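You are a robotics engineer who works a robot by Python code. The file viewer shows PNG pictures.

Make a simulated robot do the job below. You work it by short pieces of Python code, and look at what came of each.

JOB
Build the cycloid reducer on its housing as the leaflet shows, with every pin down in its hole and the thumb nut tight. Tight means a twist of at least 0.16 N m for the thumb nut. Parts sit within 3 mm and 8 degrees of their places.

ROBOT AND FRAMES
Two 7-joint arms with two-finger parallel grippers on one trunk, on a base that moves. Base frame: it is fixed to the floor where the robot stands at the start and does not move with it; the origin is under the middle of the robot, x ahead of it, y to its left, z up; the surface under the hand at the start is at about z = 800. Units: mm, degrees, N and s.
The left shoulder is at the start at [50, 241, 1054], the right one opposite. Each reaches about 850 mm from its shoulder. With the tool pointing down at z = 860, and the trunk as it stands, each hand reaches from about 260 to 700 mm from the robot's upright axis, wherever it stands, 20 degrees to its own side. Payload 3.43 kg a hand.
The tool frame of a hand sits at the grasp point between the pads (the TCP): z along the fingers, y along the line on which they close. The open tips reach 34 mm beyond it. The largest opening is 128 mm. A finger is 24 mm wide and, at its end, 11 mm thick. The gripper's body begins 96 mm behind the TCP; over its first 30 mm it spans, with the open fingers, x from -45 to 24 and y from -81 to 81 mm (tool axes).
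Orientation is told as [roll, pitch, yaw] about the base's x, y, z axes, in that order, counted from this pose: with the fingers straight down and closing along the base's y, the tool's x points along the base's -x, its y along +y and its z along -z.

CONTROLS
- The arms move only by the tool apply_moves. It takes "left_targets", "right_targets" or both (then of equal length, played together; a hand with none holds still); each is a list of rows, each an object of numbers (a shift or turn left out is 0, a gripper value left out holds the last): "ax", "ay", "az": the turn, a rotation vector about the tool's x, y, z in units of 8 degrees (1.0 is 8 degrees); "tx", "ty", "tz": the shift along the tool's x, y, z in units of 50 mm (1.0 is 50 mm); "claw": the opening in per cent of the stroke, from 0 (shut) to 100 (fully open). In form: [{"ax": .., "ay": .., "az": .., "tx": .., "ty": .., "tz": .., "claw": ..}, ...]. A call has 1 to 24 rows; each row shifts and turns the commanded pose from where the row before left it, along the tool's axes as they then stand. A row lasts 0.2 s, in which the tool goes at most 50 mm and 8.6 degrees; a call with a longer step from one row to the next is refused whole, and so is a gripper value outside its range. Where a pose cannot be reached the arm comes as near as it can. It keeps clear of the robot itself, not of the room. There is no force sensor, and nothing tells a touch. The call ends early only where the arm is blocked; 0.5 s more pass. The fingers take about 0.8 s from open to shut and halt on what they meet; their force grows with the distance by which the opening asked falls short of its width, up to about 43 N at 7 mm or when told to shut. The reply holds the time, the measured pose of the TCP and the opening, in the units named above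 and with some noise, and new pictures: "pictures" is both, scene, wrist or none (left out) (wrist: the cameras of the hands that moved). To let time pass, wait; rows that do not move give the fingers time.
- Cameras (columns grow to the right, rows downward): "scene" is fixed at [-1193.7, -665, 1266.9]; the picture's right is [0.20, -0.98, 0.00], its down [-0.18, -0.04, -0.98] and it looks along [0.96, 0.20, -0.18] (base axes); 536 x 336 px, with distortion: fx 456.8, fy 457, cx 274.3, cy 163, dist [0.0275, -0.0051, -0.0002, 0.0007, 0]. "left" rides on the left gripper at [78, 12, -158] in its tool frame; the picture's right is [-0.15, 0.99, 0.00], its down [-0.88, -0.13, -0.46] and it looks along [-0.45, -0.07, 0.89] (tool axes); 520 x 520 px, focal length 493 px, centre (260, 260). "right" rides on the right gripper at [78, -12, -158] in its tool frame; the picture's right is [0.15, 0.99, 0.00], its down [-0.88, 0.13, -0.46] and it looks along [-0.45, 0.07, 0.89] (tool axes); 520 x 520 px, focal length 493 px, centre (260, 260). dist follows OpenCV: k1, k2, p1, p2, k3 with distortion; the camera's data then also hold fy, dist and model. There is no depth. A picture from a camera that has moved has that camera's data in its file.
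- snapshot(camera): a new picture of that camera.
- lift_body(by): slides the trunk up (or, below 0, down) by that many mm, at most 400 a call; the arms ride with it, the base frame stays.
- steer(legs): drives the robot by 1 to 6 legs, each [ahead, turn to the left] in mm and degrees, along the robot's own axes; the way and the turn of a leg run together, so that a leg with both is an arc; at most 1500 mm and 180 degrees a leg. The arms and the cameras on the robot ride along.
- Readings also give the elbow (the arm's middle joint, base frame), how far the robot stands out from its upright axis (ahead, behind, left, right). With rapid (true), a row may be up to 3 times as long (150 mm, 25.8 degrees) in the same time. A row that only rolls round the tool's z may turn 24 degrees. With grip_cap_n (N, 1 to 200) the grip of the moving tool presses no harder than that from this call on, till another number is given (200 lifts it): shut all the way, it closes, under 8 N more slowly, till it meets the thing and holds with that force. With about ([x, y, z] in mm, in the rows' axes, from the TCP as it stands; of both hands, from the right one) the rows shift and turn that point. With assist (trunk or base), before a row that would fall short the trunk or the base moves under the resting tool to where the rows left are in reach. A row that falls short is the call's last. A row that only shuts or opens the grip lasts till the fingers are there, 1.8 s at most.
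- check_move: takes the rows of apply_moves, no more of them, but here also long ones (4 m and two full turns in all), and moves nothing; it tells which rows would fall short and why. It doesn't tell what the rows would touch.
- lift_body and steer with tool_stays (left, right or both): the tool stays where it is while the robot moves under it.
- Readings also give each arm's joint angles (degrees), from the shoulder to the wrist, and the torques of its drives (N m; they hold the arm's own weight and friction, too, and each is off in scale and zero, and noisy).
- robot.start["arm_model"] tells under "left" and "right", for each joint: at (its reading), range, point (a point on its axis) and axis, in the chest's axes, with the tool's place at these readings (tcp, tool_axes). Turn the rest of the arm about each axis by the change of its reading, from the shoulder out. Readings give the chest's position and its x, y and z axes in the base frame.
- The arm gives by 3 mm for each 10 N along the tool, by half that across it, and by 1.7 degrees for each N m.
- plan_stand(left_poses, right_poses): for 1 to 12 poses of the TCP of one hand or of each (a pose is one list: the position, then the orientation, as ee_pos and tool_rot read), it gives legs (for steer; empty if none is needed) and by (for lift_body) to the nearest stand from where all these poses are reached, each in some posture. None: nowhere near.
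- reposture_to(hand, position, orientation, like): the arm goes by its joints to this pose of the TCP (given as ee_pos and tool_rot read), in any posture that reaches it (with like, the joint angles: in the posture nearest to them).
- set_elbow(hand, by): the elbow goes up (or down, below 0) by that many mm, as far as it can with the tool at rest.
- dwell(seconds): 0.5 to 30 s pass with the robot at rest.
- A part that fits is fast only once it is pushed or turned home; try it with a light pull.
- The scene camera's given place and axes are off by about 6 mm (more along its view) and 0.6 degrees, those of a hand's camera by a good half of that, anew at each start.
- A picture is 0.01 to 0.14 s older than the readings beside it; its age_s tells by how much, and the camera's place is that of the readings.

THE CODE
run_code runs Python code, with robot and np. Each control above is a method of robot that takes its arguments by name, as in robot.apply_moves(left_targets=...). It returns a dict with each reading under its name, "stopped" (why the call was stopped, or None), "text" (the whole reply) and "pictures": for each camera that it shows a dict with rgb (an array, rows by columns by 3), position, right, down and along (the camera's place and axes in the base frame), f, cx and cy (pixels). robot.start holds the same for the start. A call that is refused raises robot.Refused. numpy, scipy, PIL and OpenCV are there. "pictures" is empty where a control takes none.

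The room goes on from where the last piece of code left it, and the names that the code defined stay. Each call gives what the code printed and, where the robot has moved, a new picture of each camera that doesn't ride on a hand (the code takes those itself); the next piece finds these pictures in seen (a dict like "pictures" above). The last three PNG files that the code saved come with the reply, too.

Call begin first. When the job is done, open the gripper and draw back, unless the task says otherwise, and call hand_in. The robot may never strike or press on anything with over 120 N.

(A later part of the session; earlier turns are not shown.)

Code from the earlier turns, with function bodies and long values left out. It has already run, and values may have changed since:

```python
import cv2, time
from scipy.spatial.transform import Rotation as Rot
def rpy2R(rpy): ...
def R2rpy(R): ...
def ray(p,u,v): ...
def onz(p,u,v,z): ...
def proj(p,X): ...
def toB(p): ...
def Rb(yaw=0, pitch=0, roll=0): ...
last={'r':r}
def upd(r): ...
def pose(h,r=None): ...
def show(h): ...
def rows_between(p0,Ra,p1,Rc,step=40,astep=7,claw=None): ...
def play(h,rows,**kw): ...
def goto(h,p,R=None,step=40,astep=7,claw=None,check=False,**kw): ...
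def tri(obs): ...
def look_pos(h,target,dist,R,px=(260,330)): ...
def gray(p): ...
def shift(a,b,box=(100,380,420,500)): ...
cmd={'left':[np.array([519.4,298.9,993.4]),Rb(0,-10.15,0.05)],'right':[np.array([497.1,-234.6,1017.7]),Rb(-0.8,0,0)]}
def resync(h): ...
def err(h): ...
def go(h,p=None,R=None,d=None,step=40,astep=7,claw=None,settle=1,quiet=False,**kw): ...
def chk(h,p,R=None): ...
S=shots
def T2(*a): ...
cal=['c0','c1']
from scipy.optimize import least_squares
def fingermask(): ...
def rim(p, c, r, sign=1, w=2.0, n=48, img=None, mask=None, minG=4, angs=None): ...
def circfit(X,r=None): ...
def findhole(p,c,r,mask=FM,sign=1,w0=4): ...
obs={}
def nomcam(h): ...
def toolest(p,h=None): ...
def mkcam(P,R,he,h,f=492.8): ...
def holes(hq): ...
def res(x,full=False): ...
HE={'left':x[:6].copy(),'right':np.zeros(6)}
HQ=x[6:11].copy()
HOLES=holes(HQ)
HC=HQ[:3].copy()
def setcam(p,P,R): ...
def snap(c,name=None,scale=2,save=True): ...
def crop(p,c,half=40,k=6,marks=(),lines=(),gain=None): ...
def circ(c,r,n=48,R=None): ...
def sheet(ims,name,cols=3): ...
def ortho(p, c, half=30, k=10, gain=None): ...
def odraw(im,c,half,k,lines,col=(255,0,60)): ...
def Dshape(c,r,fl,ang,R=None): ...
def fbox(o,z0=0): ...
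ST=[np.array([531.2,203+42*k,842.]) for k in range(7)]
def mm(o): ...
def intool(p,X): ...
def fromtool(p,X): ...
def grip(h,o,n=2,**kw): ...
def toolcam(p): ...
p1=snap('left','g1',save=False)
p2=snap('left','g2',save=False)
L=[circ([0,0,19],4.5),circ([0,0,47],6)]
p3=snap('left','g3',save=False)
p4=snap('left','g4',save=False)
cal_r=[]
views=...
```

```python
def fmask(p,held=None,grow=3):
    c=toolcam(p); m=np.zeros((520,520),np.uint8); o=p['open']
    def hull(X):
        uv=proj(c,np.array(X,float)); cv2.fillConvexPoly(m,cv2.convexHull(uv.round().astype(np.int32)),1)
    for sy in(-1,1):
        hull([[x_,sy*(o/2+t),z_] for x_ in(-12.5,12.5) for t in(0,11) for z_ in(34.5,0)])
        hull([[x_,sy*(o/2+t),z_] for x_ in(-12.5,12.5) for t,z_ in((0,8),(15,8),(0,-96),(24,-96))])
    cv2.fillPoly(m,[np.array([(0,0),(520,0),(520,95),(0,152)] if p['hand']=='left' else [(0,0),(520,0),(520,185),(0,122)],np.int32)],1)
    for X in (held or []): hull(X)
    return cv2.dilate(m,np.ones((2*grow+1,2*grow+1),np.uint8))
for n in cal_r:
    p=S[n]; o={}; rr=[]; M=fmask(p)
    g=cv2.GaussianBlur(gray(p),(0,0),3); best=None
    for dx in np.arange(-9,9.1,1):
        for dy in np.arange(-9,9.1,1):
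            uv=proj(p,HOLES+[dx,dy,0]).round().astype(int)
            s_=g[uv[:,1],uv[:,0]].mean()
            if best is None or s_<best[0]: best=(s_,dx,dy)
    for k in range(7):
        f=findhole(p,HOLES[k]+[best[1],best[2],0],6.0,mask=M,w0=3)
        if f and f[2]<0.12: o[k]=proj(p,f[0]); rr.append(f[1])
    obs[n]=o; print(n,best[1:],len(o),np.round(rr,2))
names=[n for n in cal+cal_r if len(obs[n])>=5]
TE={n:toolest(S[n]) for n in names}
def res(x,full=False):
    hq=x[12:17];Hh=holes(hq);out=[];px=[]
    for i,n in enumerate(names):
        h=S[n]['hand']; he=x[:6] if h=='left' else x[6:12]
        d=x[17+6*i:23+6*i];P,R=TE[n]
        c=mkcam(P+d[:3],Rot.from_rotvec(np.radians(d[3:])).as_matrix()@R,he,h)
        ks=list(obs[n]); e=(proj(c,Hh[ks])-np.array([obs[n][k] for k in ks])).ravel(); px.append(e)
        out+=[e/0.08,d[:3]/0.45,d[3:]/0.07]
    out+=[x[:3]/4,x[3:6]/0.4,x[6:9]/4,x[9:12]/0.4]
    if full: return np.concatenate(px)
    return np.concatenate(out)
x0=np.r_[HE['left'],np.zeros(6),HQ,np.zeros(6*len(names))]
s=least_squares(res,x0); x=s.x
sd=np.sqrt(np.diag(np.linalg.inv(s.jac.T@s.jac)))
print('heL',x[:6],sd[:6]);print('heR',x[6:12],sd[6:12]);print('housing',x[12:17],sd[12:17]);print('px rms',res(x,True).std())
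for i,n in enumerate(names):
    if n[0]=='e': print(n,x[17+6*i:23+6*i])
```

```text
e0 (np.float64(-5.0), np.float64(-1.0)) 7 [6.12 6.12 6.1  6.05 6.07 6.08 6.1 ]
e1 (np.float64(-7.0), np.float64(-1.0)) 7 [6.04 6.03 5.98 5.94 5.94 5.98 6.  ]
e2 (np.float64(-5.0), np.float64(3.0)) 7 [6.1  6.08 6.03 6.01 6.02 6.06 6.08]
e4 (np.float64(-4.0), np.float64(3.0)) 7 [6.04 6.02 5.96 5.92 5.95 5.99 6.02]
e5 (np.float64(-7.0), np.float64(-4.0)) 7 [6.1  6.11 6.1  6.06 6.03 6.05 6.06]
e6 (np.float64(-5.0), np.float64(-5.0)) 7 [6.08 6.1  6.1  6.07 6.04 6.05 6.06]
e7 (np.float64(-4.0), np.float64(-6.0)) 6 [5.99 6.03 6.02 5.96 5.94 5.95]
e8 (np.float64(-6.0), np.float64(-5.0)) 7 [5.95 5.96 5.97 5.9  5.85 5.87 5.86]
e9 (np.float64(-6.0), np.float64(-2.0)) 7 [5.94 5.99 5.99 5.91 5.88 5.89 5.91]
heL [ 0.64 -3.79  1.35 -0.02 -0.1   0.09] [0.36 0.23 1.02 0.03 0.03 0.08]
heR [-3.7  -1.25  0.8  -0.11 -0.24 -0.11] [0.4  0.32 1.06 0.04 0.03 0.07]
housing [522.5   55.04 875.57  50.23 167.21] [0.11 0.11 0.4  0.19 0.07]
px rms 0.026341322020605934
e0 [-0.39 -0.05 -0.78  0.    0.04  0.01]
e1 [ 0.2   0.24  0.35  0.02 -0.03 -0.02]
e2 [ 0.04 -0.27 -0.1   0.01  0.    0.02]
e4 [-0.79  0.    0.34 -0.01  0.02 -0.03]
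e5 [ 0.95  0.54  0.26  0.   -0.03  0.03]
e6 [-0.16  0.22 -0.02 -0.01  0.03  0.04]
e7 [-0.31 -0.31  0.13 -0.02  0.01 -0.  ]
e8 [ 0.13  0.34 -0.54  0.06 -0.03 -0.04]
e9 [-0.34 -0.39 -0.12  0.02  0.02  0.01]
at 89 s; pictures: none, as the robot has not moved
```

```python
HE={'left':x[:6].copy(),'right':x[6:12].copy()}; HQ=x[12:17].copy(); HOLES=holes(HQ); HC=HQ[:3].copy()
for n,p in S.items():
    if n!='sc': setcam(p,*toolest(p))
for i,n in enumerate(names):
    d=x[17+6*i:23+6*i]; P,R=TE[n]; setcam(S[n],P+d[:3],Rot.from_rotvec(np.radians(d[3:])).as_matrix()@R)
for n in ['c1','c4','c6','d10','e0','e5']:
    p=S[n]; X=rim(p,HC,66,-1,2.5,n=120,mask=fmask(p)); print(n,len(X),circfit(X))
def blob(p,c,r=4.0):
    for w in (2.5,1.5):
        X=rim(p,c,r,-1,w,n=32,mask=fmask(p),img=p['rgb'][...,0].astype(np.float32),minG=8)
        if len(X)<28: return None
        c,rr,e=circfit(X)
    return c,rr,e
SCR=[]
for su,sv in [(-1,1),(-1,-1),(1,1),(1,-1)]:
    c0=HC+[59*su,59*sv,0]; c0[2]=808.5; o=[];rs=[]
    for n in names:
        f=blob(S[n],c0)
        if f and f[2]<0.15 and 3.4<f[1]<5: o.append((S[n],*proj(S[n],f[0]))); rs.append(f[1])
    if len(o)>1:
        X=tri(o); print(su,sv,len(o),X,np.round(rs,2),[np.round(proj(a,X)-[u,v],1).tolist() for a,u,v in o]); SCR.append(X)
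ROBS=Rb(70,-55); POBS=look_pos('right',HC+[0,0,20],320,ROBS,(260,320)); print(POBS,chk('right',POBS,ROBS))
```

```text
c1 120 (array([522.39,  55.01, 875.57]), np.float64(64.38198539977334), np.float64(0.06037437453326788))
c4 114 (array([522.47,  54.92, 875.57]), np.float64(64.39097365293921), np.float64(0.060122665962722976))
c6 120 (array([522.58,  54.95, 875.57]), np.float64(64.41239127332351), np.float64(0.051348067411396414))
d10 120 (array([522.38,  55.02, 875.57]), np.float64(64.37816989446675), np.float64(0.04234671905658871))
e0 120 (array([522.4 ,  54.99, 875.57]), np.float64(64.36677613084365), np.float64(0.0672249978371724))
e5 116 (array([522.4 ,  54.99, 875.57]), np.float64(64.38638240177713), np.float64(0.10306657250797713))
-1 1 12 [464.11 113.31 808.77] [4.59 4.45 4.65 4.66 4.69 4.43 4.55 4.51 4.53 4.72 4.68 4.65] [[-0.1, -0.0], [0.0, -0.1], [-0.1, -0.2], [0.0, -0.0], [0.0, 0.1], [0.2, 0.1], [0.1, -0.2], [-0.1, 0.0], [0.1, 0.0], [-0.1, -0.1], [-0.0, 0.1], [-0.1, 0.1]]
-1 -1 9 [464.29  -3.32 808.93] [4.44 4.56 4.52 4.53 4.34 4.49 4.44 4.55 4.53] [[-0.1, 0.0], [-0.1, -0.1], [-0.1, -0.1], [0.1, 0.1], [-0.0, 0.1], [0.1, -0.0], [0.1, 0.1], [-0.0, -0.0], [0.1, -0.0]]
1 1 6 [580.73 113.35 808.88] [4.72 4.68 4.71 4.6  4.7  4.75] [[-0.1, 0.0], [-0.0, 0.2], [0.1, -0.1], [-0.0, -0.1], [0.0, -0.0], [0.0, -0.0]]
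1 -1 8 [580.93  -3.2  808.81] [4.55 4.22 4.02 4.56 4.58 4.59 4.61 4.63] [[0.3, -0.1], [0.1, -0.1], [0.6, -0.3], [0.1, 0.0], [0.1, -0.0], [0.2, 0.0], [0.1, -0.0], [0.2, 0.1]]
[479.95 -72.6  951.82] every row is in reach
at 89 s; pictures: scene
```

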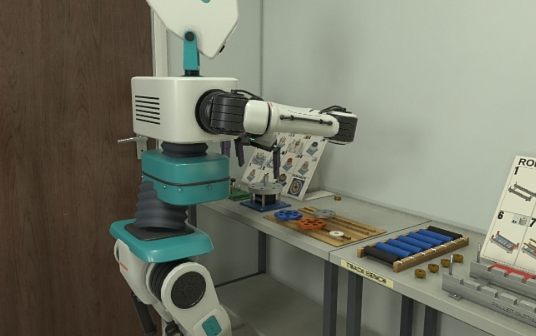

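```python
go('right',POBS,ROBS,astep=8); show('right')
RIM=64.38
filled=set()
def cyl_pts(c,r,h,R=None):
    a=circ(c,r,12,R); up=np.array([0,0,h]) if R is None else R@np.array([0,0,h]); return np.vstack([a,a+up])
def worldmask(p,shapes,grow=2):
    m=np.zeros((520,520),np.uint8)
    for X in shapes:
        X=np.asarray(X,float)
        if ((X-p['position'])@p['along']).min()<20: continue
        cv2.fillConvexPoly(m,cv2.convexHull(proj(p,X).round().astype(np.int32)),1)
    return cv2.dilate(m,np.ones((2*grow+1,2*grow+1),np.uint8))
def otherhand(p):
    h='left' if p['hand']=='right' else 'right'; P,R=cmd[h]; o=last['r'][h+'_opening']
    return [P+np.array([[x_,sy*(o/2+t),z_] for x_ in(-14,14) for t in(-1,18) for z_ in(36,-96)])@R.T for sy in(-1,1)]
EXTRA=[]   # world shapes that hide landmarks
def refine(p,held=None,hide=(),useholes=True,verbose=True):
    P0,Ra=toolest(p); setcam(p,P0,Ra); h=p['hand']
    shapes=[cyl_pts(HC,6.5,48)]+[cyl_pts(HOLES[k],6.5,27) for k in filled]+otherhand(p)+list(hide)+EXTRA
    M=fmask(p,held)|worldmask(p,shapes); M2=M|worldmask(p,[cyl_pts(HC-[0,0,19],65,19)])
    g=gray(p); red=p['rgb'][...,0].astype(np.float32); d=np.zeros(6)
    rh=5.92 if h=='left' else 6.0
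    feats=[(HC,RIM,-1,160,g,M,1.0)]+[(HOLES[k],rh,1,40,g,M,1.0) for k in range(7) if k not in filled and useholes]+[(c,4.58,-1,24,red,M2,0.5) for c in SCR]
    for w in (3.0,1.5,1.0):
        E=[]
        for c,r_,sg,n,img,m,wt in feats:
            X=rim(p,c,r_,sg,w,n=n,img=img,mask=m,minG=6)
            if len(X)>5: E.append((c,r_,proj(p,X),wt))
        def f(d):
            cam=mkcam(P0+d[:3],Rot.from_rotvec(np.radians(d[3:])).as_matrix()@Ra,HE[h],h); out=[]
            for c,r_,uv,wt in E:
                D=cam['along']+np.outer((uv[:,0]-259.5)/492.8,cam['right'])+np.outer((uv[:,1]-259.5)/492.8,cam['down'])
                X=cam['position']+D*((c[2]-cam['position'][2])/D[:,2])[:,None]
                e=(np.linalg.norm(X[:,:2]-c[:2],axis=1)-r_)/0.15
                out.append(wt*0.5*np.sign(e)*np.sqrt(np.log1p(e*e)))
            return np.concatenate(out+[d[:3]/0.45,d[3:]/0.07])
        s=least_squares(f,d,x_scale=[1,1,1,.2,.2,.2],diff_step=None); d=s.x
        setcam(p,P0+d[:3],Rot.from_rotvec(np.radians(d[3:])).as_matrix()@Ra)
    if verbose: print('   refine',h,d,[len(e[2]) for e in E],'med',round(float(np.median(np.abs(s.fun))),2))
    return p
k=5
go('left',[HOLES[k][0],HOLES[k][1],990]); go('left',[HOLES[k][0],HOLES[k][1],876+58+12],step=20,settle=2)
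PINH=[cyl_pts([0,0,18],6.5,42)]
pl=refine(snap('left','a'),held=PINH); pr=refine(snap('right','b'),hide=[fromtool(pl,PINH[0])])
L=[fromtool(pl,circ([0,0,19.5],4.5)),fromtool(pl,circ([0,0,56],6)),circ(HOLES[k],6.1)]+[fromtool(pl,l) for l in fbox(pl['open'])]
sheet([crop(pl,fromtool(pl,[0,0,45]),45,8,lines=L),crop(pr,fromtool(pl,[0,0,48]),45,8,lines=L)],'z',2)
print(pl['P'],intool(pl,HOLES[k]))
```

```text
right [479.95 -72.6  951.82] err [-0.42 -0.75  0.38 -0.13 -0.07  0.14] open 128.2 q6,7 [28.3, -157.3] elb [ 349. -544. 1136.]
right pos [479.5 -73.3 952.2] rpy [ -0.2 -54.9  70.3] open 128.2 q [79.5, 47.0, -98.6, 126.9, -124.3, 28.3, -157.3] elb [ 349. -544. 1136.] chestz 1181.4 t 90.4
   left [544.25 100.32 990.  ] err [-1.47  0.03 -1.2   0.3   0.    0.3 ] open 10.7 q6,7 [92.3, -119.5] elb [ 379.  350. 1211.]
   left [544.25 100.32 946.  ] err [-0.46 -0.69 -0.9   0.3   0.    0.2 ] open 10.7 q6,7 [87.2, -119.5] elb [ 379.  349. 1196.]
   refine left [ 1.05  0.64 -0.35  0.01 -0.08  0.07] [119, 40, 40, 40, 40, 40, 10, 17] med 0.16
   refine right [-0.19 -0.46 -0.17 -0.03 -0.05  0.01] [110, 40, 40, 40, 40, 40, 15, 40, 23, 14, 24] med 0.3
[544.54 100.43 944.52] [ 0.35 -0.59 68.95]
at 93 s; pictures: scene, a.png, b.png, z.png
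```

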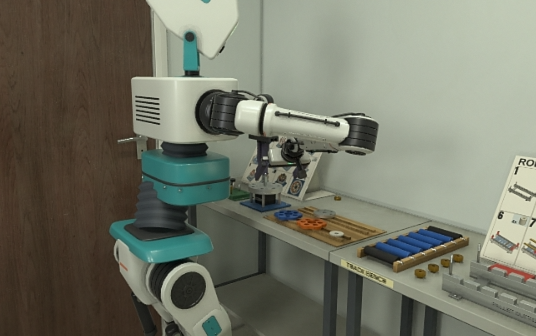

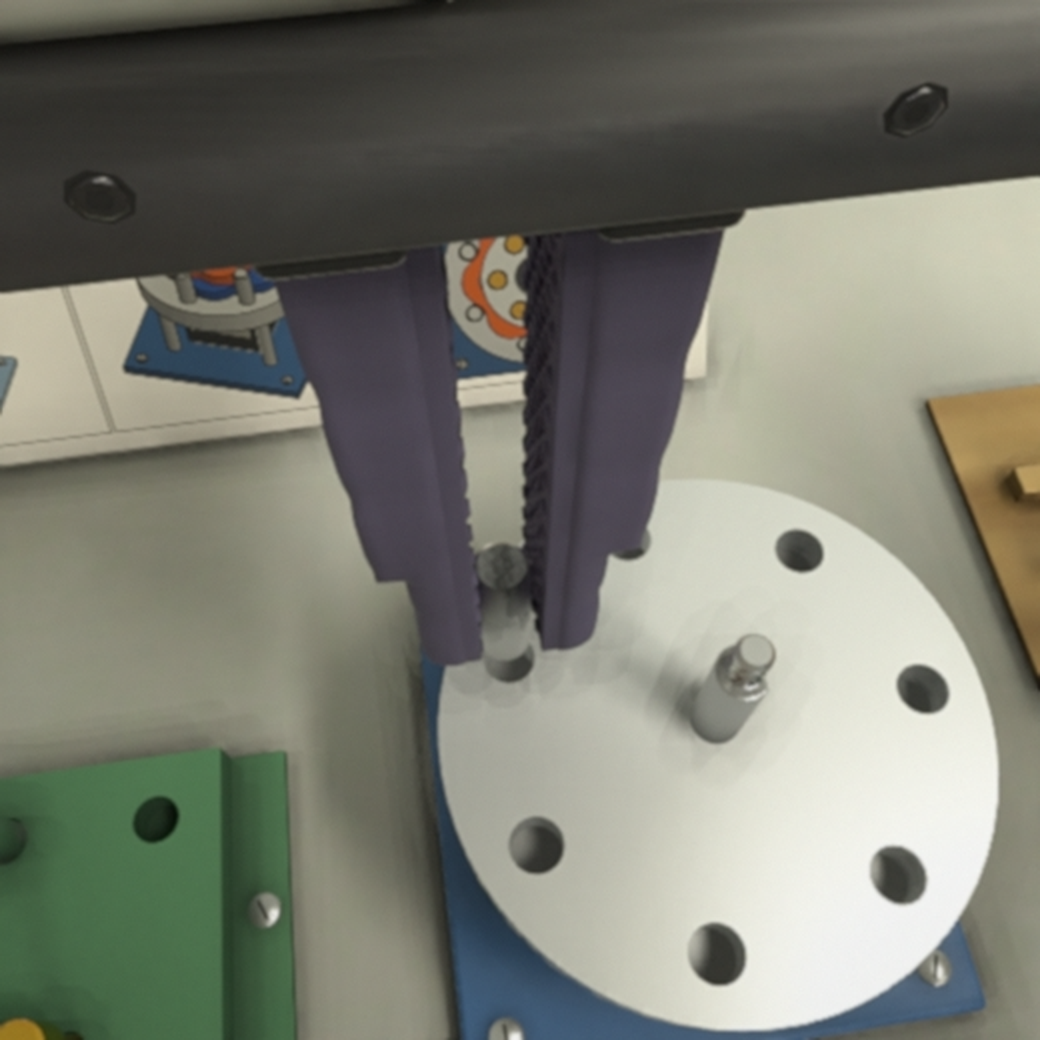

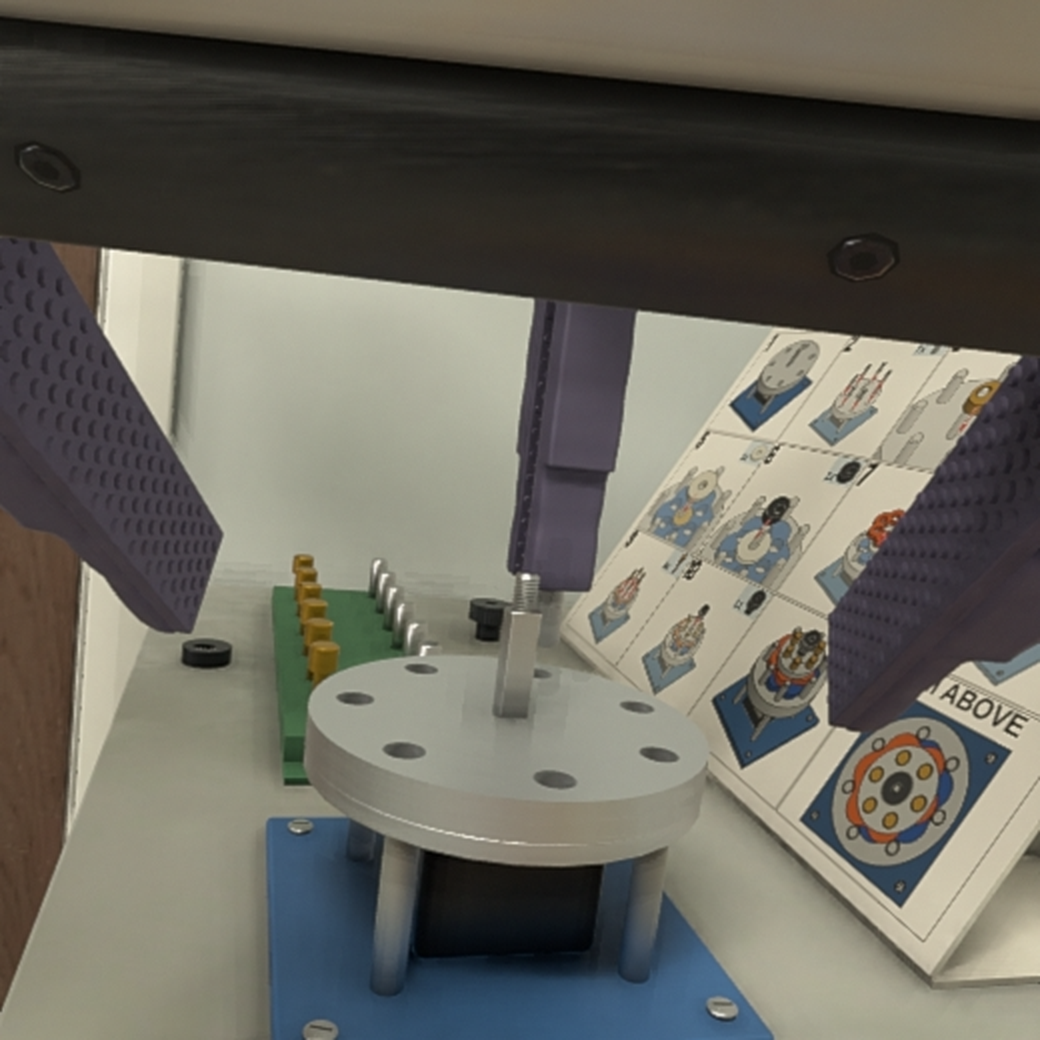

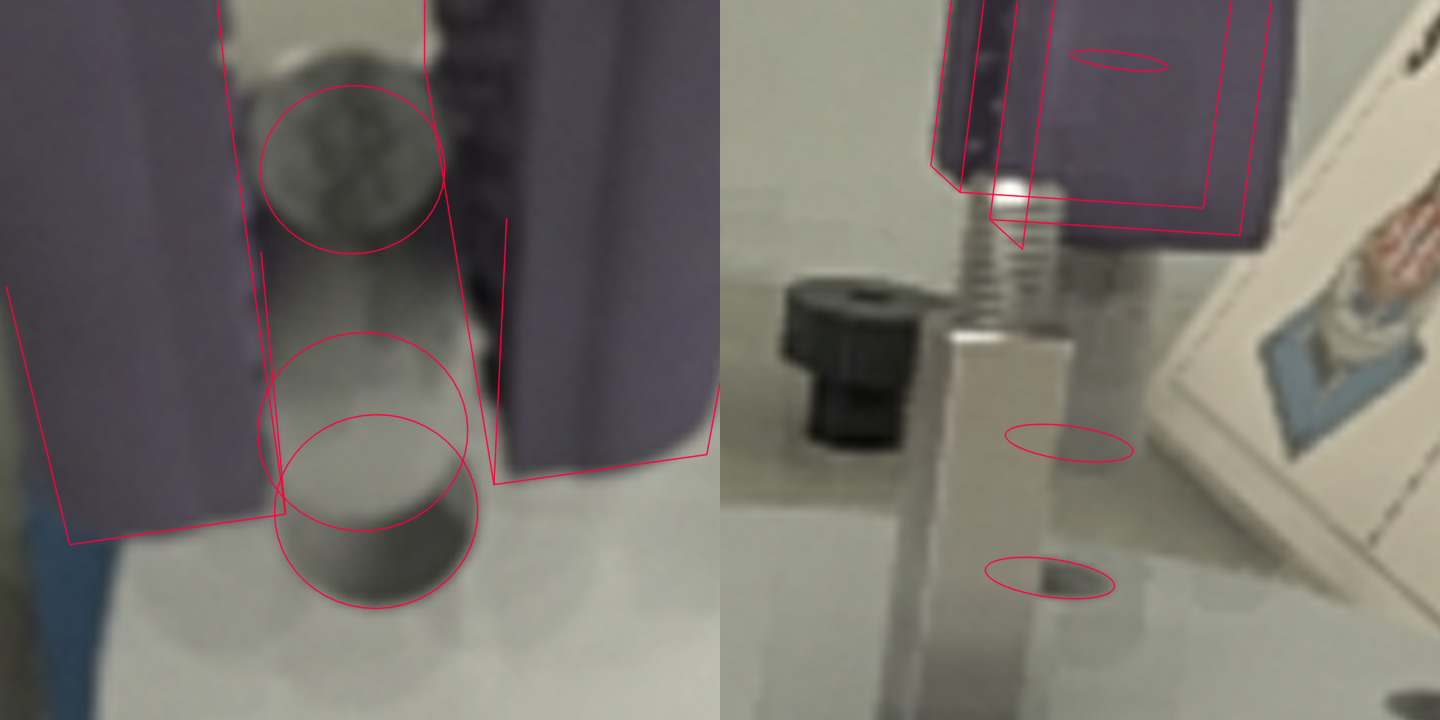

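```python
def held_circle(p,z,r,angs,sign=0,w=2.0,img=None,c0=(0,0)):
    # fit a held round edge in the tool frame at depth z
    c=toolcam(p); cc=np.array([c0[0],c0[1],z],float)
    for w_ in (w,1.0):
        X=rim(c,cc,r,sign,w_,angs=angs,img=img,minG=3)
        cc,_,e=circfit(X,r) if False else cfit2(X,r,cc)
    return cc,len(X),e
def cfit2(X,r,c0):
    s=least_squares(lambda q:np.linalg.norm(X[:,:2]-q,axis=1)-r,c0[:2],loss='soft_l1',f_scale=0.1)
    return np.r_[s.x,X[0,2]],r,np.median(np.abs(s.fun))
print(held_circle(S['g3'],56.5,5.9,np.arange(-60,35,5)),held_circle(S['g4'],56.5,5.9,np.arange(-80,50,5)))
def servo(pt,target,held=None,tol=0.3,n=4,h='left',z=False,**kw):
    # bring tool point pt over the world point target
    for i in range(n):
        p=refine(snap(h),held=held,verbose=False,**kw); X=fromtool(p,pt); e=np.asarray(target,float)-X
        print('   servo',i,'at',X,'err',e,'tilt',R2rpy(p['RR']))
        if not z: e[2]=0
        if np.linalg.norm(e)<tol or i==n-1: break
        go(h,d=e,settle=2,quiet=True)
    return p,X
PT=np.array([-1.1,0.1,58.])
p,X=servo(PT,HOLES[k],PINH,n=2)
go('left',d=[0,0,HC[2]+2.5-X[2]],settle=2)
pl,X=servo(PT,HOLES[k],PINH)
def both(pl,L,c,half=40,name='z',hide=()):
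    pr=refine(snap('right'),hide=hide,verbose=False)
    sheet([crop(pl,c,half,8,lines=L),crop(pr,c,half,8,lines=L)],name,2); return pr
pr=both(pl,[fromtool(pl,circ(PT-[0,0,1.5],5.9)),circ(HOLES[k],6.1)],HOLES[k]+[0,0,8],hide=[fromtool(pl,PINH[0])])
```

```text
(array([-0.64,  0.18, 56.5 ]), 19, np.float64(0.06575070347469048)) (array([-0.96,  0.31, 56.5 ]), 26, np.float64(0.021726959301603177))
   servo 0 at [545.69 100.94 886.53] err [ -1.44  -0.62 -10.96] tilt [ 0.4  -0.05  0.2 ]
   servo 1 at [544.78  99.92 886.29] err [ -0.53   0.4  -10.72] tilt [ 0.3  -0.09  0.21]
   left [542.8   99.7  937.78] err [ 1.11 -1.15 -1.58  0.3   0.    0.2 ] open 10.7 q6,7 [86.4, -119.2] elb [ 379.  347. 1194.]
   servo 0 at [544.69  99.54 878.46] err [-0.45  0.78 -2.89] tilt [ 0.29 -0.02  0.21]
   servo 1 at [544.44 100.98 878.07] err [-0.19 -0.66 -2.5 ] tilt [ 0.27 -0.07  0.19]
   servo 2 at [543.74 100.19 879.02] err [ 0.51  0.12 -3.45] tilt [0.34 0.   0.2 ]
   servo 3 at [544.59  99.49 877.82] err [-0.34  0.83 -2.26] tilt [ 0.32 -0.04  0.19]
at 97 s; pictures: scene, z.png
```

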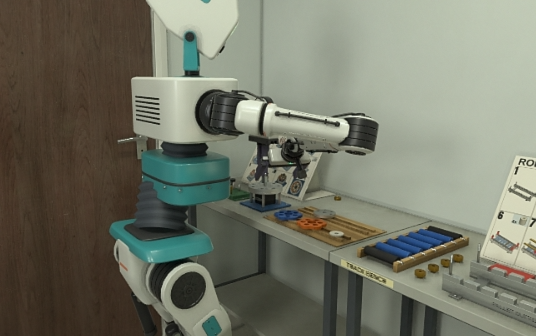

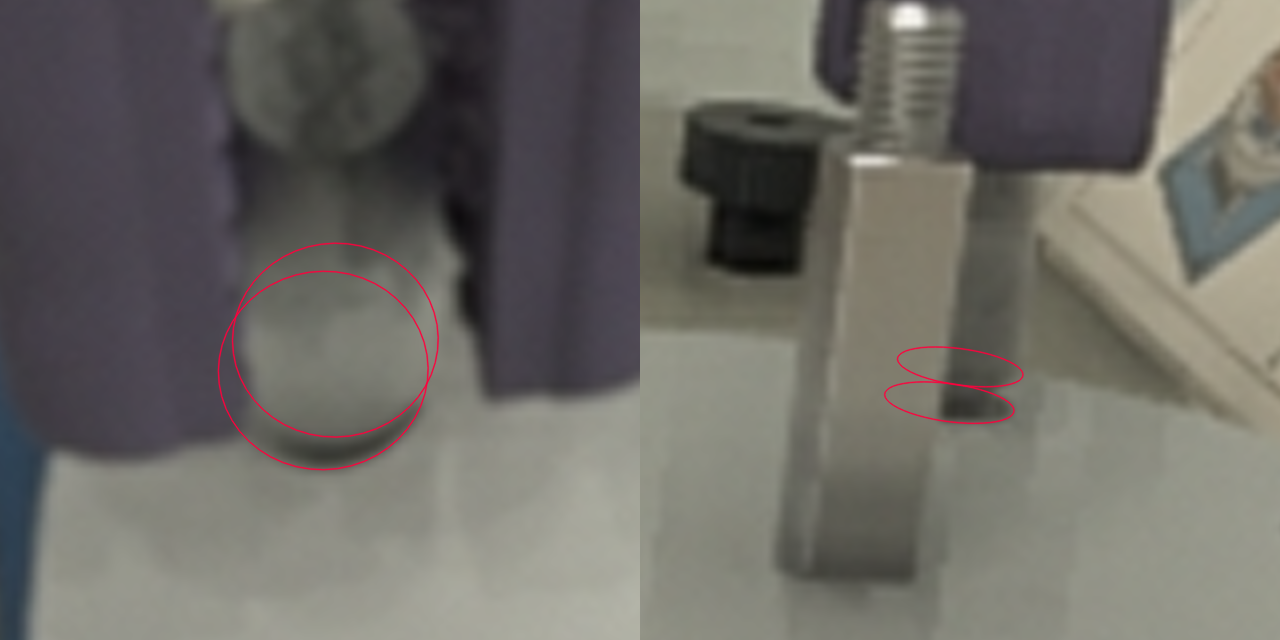

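```python
go('left',d=[-0.2,0.5,-8],step=2,settle=2)
pl=refine(snap('left'),held=PINH); print(fromtool(pl,PT),HOLES[k],last['r']['left_joint torques'])
pr=both(pl,[fromtool(pl,circ(PT-[0,0,38.5],4.5)),circ(HOLES[k],6.1)],HOLES[k]+[0,0,12],hide=[fromtool(pl,PINH[0])])
```

```text
left [542.48 100.45 929.78] err [ 0.54 -0.69 -1.38  0.3   0.    0.2 ] open 10.7 q6,7 [85.6, -119.2] elb [ 377.  348. 1187.]
   refine left [ 0.55  0.15  0.05 -0.01 -0.05  0.05] [124, 40, 40, 40, 40, 40, 12, 14] med 0.16
[544.53 100.37 870.37] [544.25 100.32 875.57] [12.22, 0.5, 5.6, 1.12, 0.06, -0.04, 0.2]
at 98 s; pictures: scene, z.png
```

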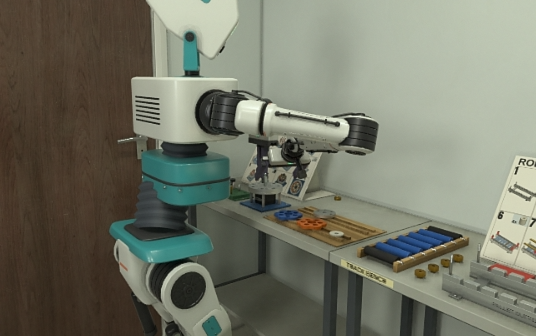

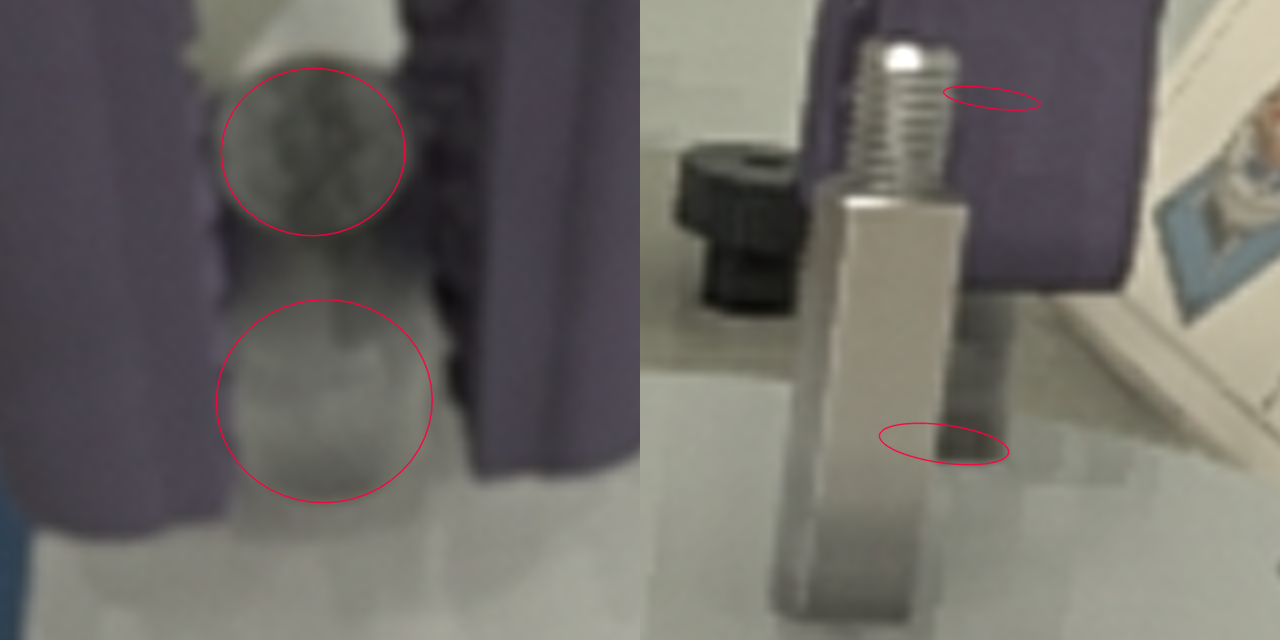

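```python
ims=[]
for i in range(5):
    go('left',d=[0,0,-3],step=1.5,settle=2,quiet=True)
    pl=refine(snap('left'),held=PINH,verbose=False); dz=pl['P'][2]-cmd['left'][0][2]
    print(fromtool(pl,PT),'dz',round(dz,2),last['r']['left_joint torques'])
    ims.append(crop(toolcam(pl),[0,0,30],35,6,lines=[circ(PT-[0,0,38.5],4.5)]))
    if dz>0.5: break
sheet(ims,'z',3)
```

```text
[544.42 100.37 867.56] dz -1.22 [11.34, 1.75, 5.32, 1.57, 0.22, 0.16, 0.18]
[544.43 100.35 864.4 ] dz -1.38 [11.82, 0.46, 5.54, 1.15, 0.1, -0.11, 0.14]
[544.4  100.29 863.16] dz 0.38 [10.89, 0.06, 4.74, 1.02, 0.12, -0.34, 0.16]
  large err left [0.12 0.27 3.42 0.2  0.   0.2 ]
[544.53 100.28 863.1 ] dz 3.32 [9.44, 0.68, 3.67, 0.51, -0.29, -0.44, 0.14]
at 102 s; pictures: scene, z.png
```

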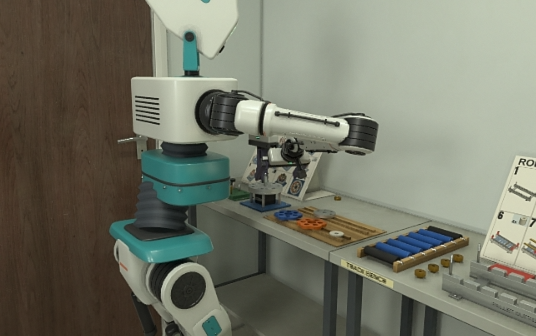

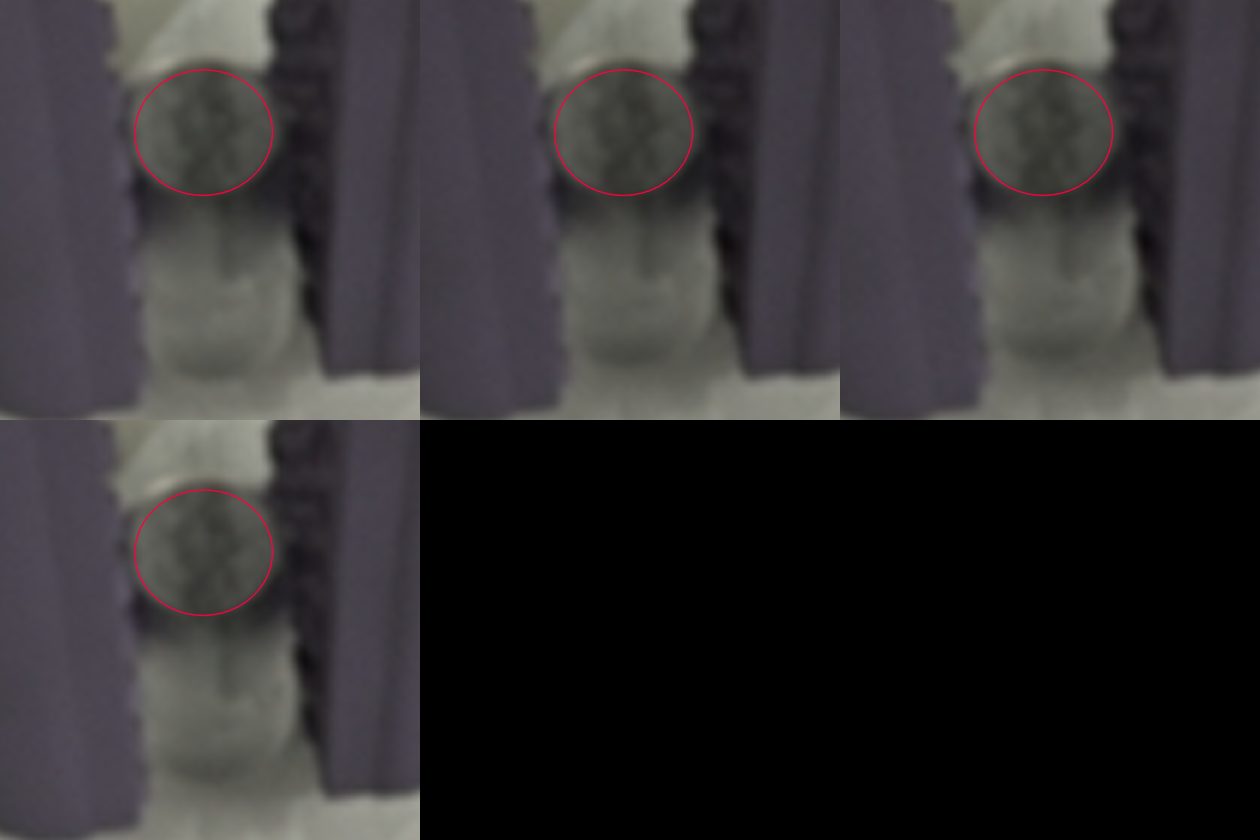

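```python
go('left',d=[0,0,4],quiet=True); grip('left',26,n=1); go('left',d=[0,0,30],step=15); filled.add(5)
pl=refine(snap('left'))
L=[circ(HOLES[5]+[0,0,26],4.5),circ(HOLES[5],6.1)]
pr=both(pl,L,HOLES[5]+[0,0,12])
go('left',[531,245,985]); go('left',[531.2,245,884],settle=2); p=snap('left','a')
def pintop(p,c,r=5.9):
    # far half of the pin's top outline against the green rack
    c=np.array(c,float); cc=c-[0,0,1.5]
    img=p['rgb'][...,0].astype(np.float32)
    for w in(3,1.5,1):
        X=rim(p,cc,r,-1,w,angs=np.arange(-85,86,5)+R2rpy(p['RR'])[2],img=img,minG=5); cc,_,e=cfit2(X,r,cc)
    return cc+[0,0,1.5],len(X),e
f=pintop(p,ST[1]); print(f,intool(p,f[0]))
sheet([crop(p,ST[1],45,8,lines=[circ(f[0]-[0,0,1.5],5.9)])],'z2',1)
```

```text
left [542.48 100.45 951.78] err [ 1.59  0.08 -1.08  0.3   0.    0.2 ] open 25.8 q6,7 [88.2, -119.5] elb [ 379.  350. 1197.]
   refine left [-0.2   0.33  0.61 -0.02 -0.05  0.03] [135, 40, 40, 40, 40, 40, 12, 15] med 0.16
   left [531. 245. 985.] err [-0.47  0.72  0.6   0.2   0.    0.2 ] open 25.8 q6,7 [93.6, -139.3] elb [ 292.  425. 1203.]
   left [531.2 245.  884. ] err [-2.04  0.48  0.    0.4   0.1   0.2 ] open 25.8 q6,7 [80.3, -138.7] elb [ 296.  422. 1173.]
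(array([532.45, 245.5 , 842.  ]), 35, np.float64(0.18027240670097022)) [-3.19  0.14 41.59]
at 107 s; pictures: scene, z.png, a.png, z2.png
```

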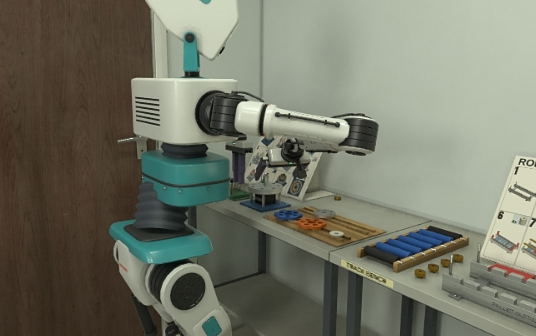

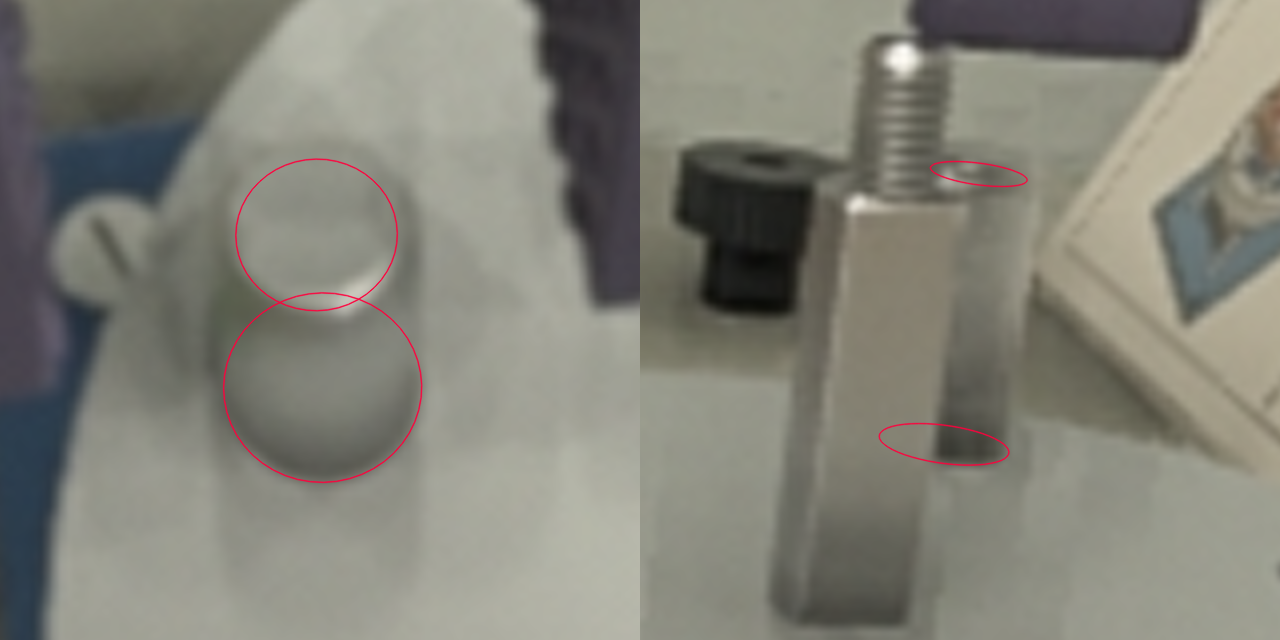

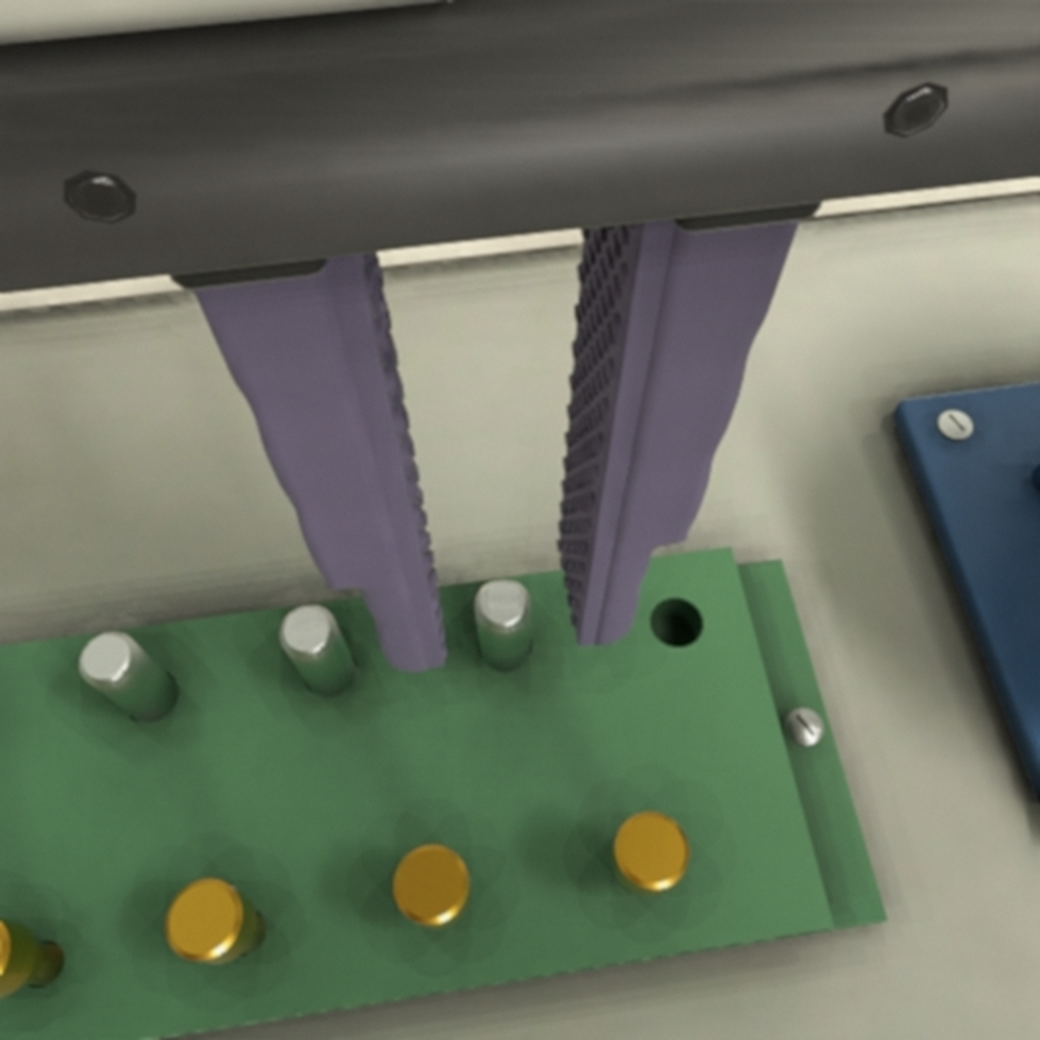

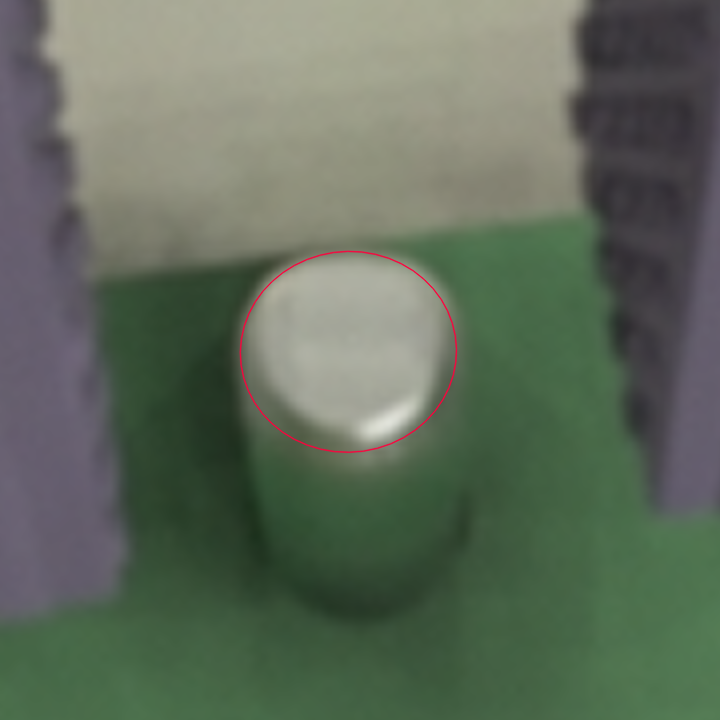

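```python
LOG=[]
def pick_steel(j,yaw=0,at=False):
    R=Rb(yaw)
    if not at:
        go('left',[ST[j][0],ST[j][1],max(cmd['left'][0][2],940)],R,claw=mm(26),quiet=True)
        go('left',[ST[j][0],ST[j][1],884],settle=2,quiet=True)
    for i in range(3):
        p=snap('left'); f=pintop(p,ST[j]); t=intool(p,f[0]); print('   top',f,'in tool',t)
        assert f[1]>20 and np.linalg.norm(f[0]-ST[j])<3.5
        e=f[0]-fromtool(p,[-0.6,0,t[2]]); e[2]=0
        if np.linalg.norm(e)<0.7 or i==2: break
        go('left',d=e*0.9,settle=2,quiet=True)
    go('left',d=e*0.5+[0,0,861.5-p['P'][2]],step=10,settle=2,quiet=True)
    o=grip('left',0,grip_cap_n=25); p=snap('left'); zt=p['P'][2]-842
    assert 9.5<o<12,o
    go('left',d=[0,0,25],step=8,settle=2,quiet=True); p3=snap('left')
    go('left',[531,max(230,ST[j][1]-40),985],quiet=True) if False else go('left',d=[0,0,985-cmd['left'][0][2]],quiet=True)
    p4=snap('left')
    a=held_circle(p3,zt+37,5.9,np.arange(-60,35,5)); b=held_circle(p4,zt+37,5.9,np.arange(-80,50,5))
    print('   open',o,'zt',round(zt,2),a,b)
    LOG.extend([crop(toolcam(q),[0,0,40],32,6,lines=[circ(c[0],5.9)]) for q,c in((p3,a),(p4,b))])
    cands=[c[0][0]+off for c,off in((a,-0.35),(b,-0.1)) if c[1]>=14 and c[2]<0.12 and abs(c[0][1]-0.2)<0.7]
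    assert cands and max(cands)-min(cands)<0.9
    return np.array([np.mean(cands),0.15,zt+38.5])
def servo(pt,target,held=None,tol=0.5,n=4,h='left',gain=0.7,**kw):
    for i in range(n):
        p=refine(snap(h),held=held,verbose=False,**kw); X=fromtool(p,pt); e=np.asarray(target,float)-X; ez=e[2]; e[2]=0
        print('   servo',i,'err',e[:2],'height',round(-ez,2))
        if np.linalg.norm(e)<tol or i==n-1: break
        go(h,d=e*(1 if np.linalg.norm(e)>1.2 else gain),settle=2,quiet=True)
    return p,X,e
def place_steel(k,PT,yaw=0):
    held=[cyl_pts([PT[0],0,PT[2]-40],6.5,42)]
    go('left',[HOLES[k][0]+PT[0],HOLES[k][1],990],Rb(yaw),quiet=True)
    go('left',d=[0,0,HC[2]+PT[2]+7-990],step=20,settle=2,quiet=True)
    p,X,e=servo(PT,HOLES[k],held,tol=0.55,n=5)
    dz0=p['P'][2]-cmd['left'][0][2]
    go('left',d=e*0.5+[0,0,HC[2]-4-X[2]],step=2.5,settle=2,quiet=True)
    p=refine(snap('left'),held=held,verbose=False); X=fromtool(p,PT); print('   entered',X-HOLES[k])
    LOG.append(crop(toolcam(p),[0,0,35],32,6,lines=[circ(PT-[0,0,38.5],4.5)]))
    assert X[2]<HC[2]-2.5
    go('left',d=[0,0,863.1-2.5-X[2]],step=2.5,settle=2,quiet=True)
    p=refine(snap('left'),held=held,verbose=False); X=fromtool(p,PT); print('   seated',X-HOLES[k],'push',round(p['P'][2]-cmd['left'][0][2]-dz0,2))
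    assert X[2]<864.3
    go('left',d=[0,0,2],quiet=True,settle=0); grip('left',26,n=1); go('left',d=[0,0,30],step=15,quiet=True); filled.add(k)
    pr=refine(snap('right'),verbose=False)
    LOG.append(crop(pr,HOLES[k]+[0,0,12],32,6,lines=[circ(HOLES[k]+[0,0,26],4.5),circ(HOLES[k],6.1)]))
    go('left',d=[0,0,985-cmd['left'][0][2]],quiet=True)
LOG=[]
try:
    PT=pick_steel(1,at=True); print(PT); place_steel(6,PT)
finally:
    if LOG: sheet(LOG,'z',4)
```

```text
top (array([532.46, 245.49, 842.  ]), 35, np.float64(0.2032733238346225)) in tool [-3.21  0.14 41.59]
   top (array([532.61, 245.29, 842.  ]), 35, np.float64(0.1509817415211545)) in tool [ 0.38  0.13 41.9 ]
   top (array([533.12, 245.09, 842.  ]), 35, np.float64(0.10371153470076866)) in tool [-0.55 -0.18 42.35]
  large err left [ 0.54 -2.55 -1.25  0.3   0.1   0.2 ]
   open 10.5 zt 17.85 (array([ 0.91,  0.01, 54.85]), 19, np.float64(0.052829737896079365)) (array([ 0.54,  0.1 , 54.85]), 26, np.float64(0.019775928410424637))
[ 0.5   0.15 56.35]
  large err left [ 1.71 -2.32 -2.2   0.3   0.2   0.2 ]
   servo 0 err [0.67 1.42] height 4.99
   servo 1 err [ 0.01 -0.75] height 6.12
   servo 2 err [-0.   -0.81] height 6.09
   servo 3 err [-0.84 -0.25] height 5.99
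   servo 4 err [-0.75 -0.18] height 5.95
   entered [-0.01 -0.2  -5.15]
   seated [ -0.09  -0.09 -12.05] push 1.78
at 124 s; pictures: scene, z.png
```

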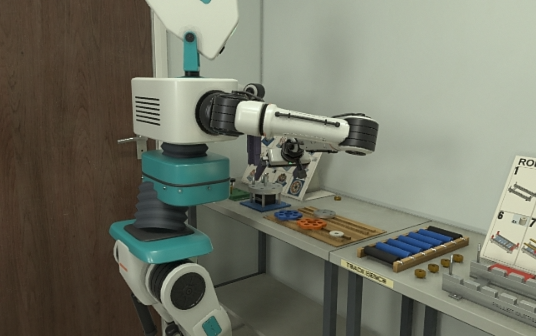

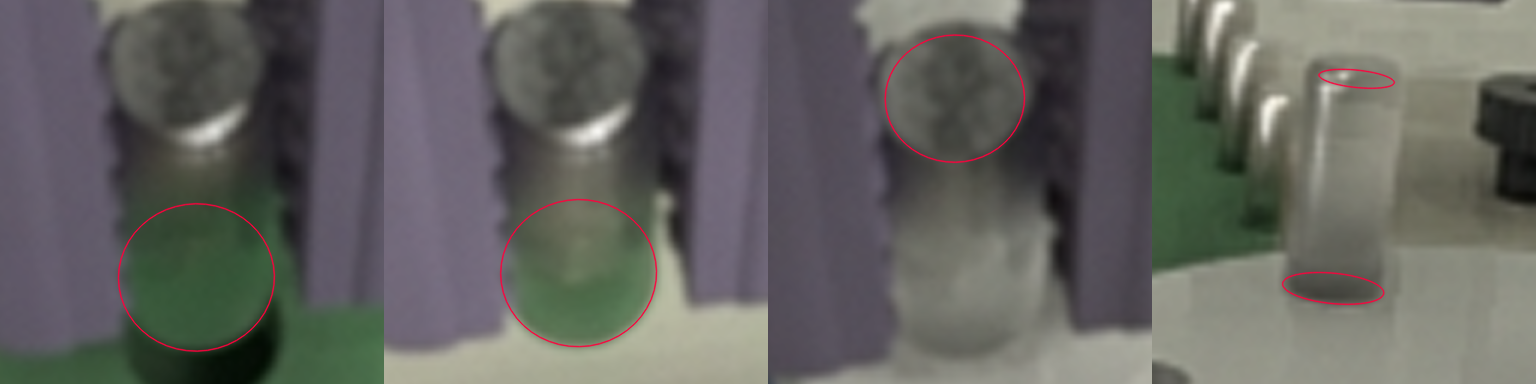

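```python
print('wall foot',onz(S['k2'],60,250,800),onz(S['k2'],108,138,800),onz(S['k2'],0,385,800))
for q in ST: q[0]=532.4; q[1]+=0.2
LOG=[]
try:
    for j,k in[(2,4),(3,0)]:
        PT=pick_steel(j); print(PT); place_steel(k,PT)
finally:
    if LOG: sheet(LOG,'z',4)
```

```text
wall foot [556.57 532.93 800.  ] [660.78 534.58 800.  ] [459.36 532.69 800.  ]
  large err left [ 2.74 -0.84 -2.5  -0.1   0.3   0.2 ]
  large err left [-0.8  1.  -2.5  0.1  0.4  0.2]
   top (array([533.48, 287.5 , 842.  ]), 35, np.float64(0.09320157773985382)) in tool [-1.01 -0.65 39.61]
  large err left [-1.03  1.57 -2.1   0.1   0.2   0.1 ]
   top (array([533.63, 287.64, 842.  ]), 35, np.float64(0.10013711741318865)) in tool [-0.77 -0.47 40.15]
   open 10.5 zt 20.35 (array([ 0.06,  0.21, 57.35]), 19, np.float64(0.029939186665615125)) (array([-0.3 ,  0.44, 57.35]), 26, np.float64(0.019495671258626057))
[-0.35  0.15 58.85]
  large err left [ 1.24 -2.86 -3.2   0.2   0.4   0.3 ]
  large err left [ 0.72 -0.41 -4.12  0.1   0.3   0.2 ]
   servo 0 err [-0.34  0.38] height 3.81
  large err left [ 0.3  -1.76 -2.22  0.1   0.3   0.2 ]
   entered [ 0.28 -0.33 -3.72]
   seated [  0.29   0.01 -12.23] push 3.01
   top (array([533.74, 328.39, 842.  ]), 35, np.float64(0.09982612718021677)) in tool [-2.11  0.28 39.72]
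  large err left [ 0.07  0.63 -3.    0.1   0.4   0.2 ]
   top (array([532.79, 329.29, 842.  ]), 35, np.float64(0.10254830851435326)) in tool [ 0.42 -0.32 39.27]
   top (array([532.23, 328.92, 842.  ]), 35, np.float64(0.14438145027554494)) in tool [-0.53  0.54 40.22]
  large err left [-0.34 -1.3  -2.98  0.1   0.4   0.1 ]
  large err left [-0.94 -0.9  -3.3   0.1   0.2   0.2 ]
   open 10.7 zt 18.6 (array([ 0.5 ,  0.32, 55.6 ]), 19, np.float64(0.04339124636264824)) (array([ 0.16,  0.38, 55.6 ]), 26, np.float64(0.02970127167397063))
[ 0.1   0.15 57.1 ]
  large err left [-0.06 -1.79 -2.47  0.1   0.4   0.1 ]
   servo 0 err [0.5  0.52] height 4.82
   servo 1 err [-0.21  0.  ] height 5.5
   entered [ 0.14  0.02 -4.92]
   seated [  0.13   0.12 -11.85] push 2.2
  large err left [ 0.92 -1.9  -2.7   0.3   0.3   0.2 ]
at 161 s; pictures: scene, z.png
```

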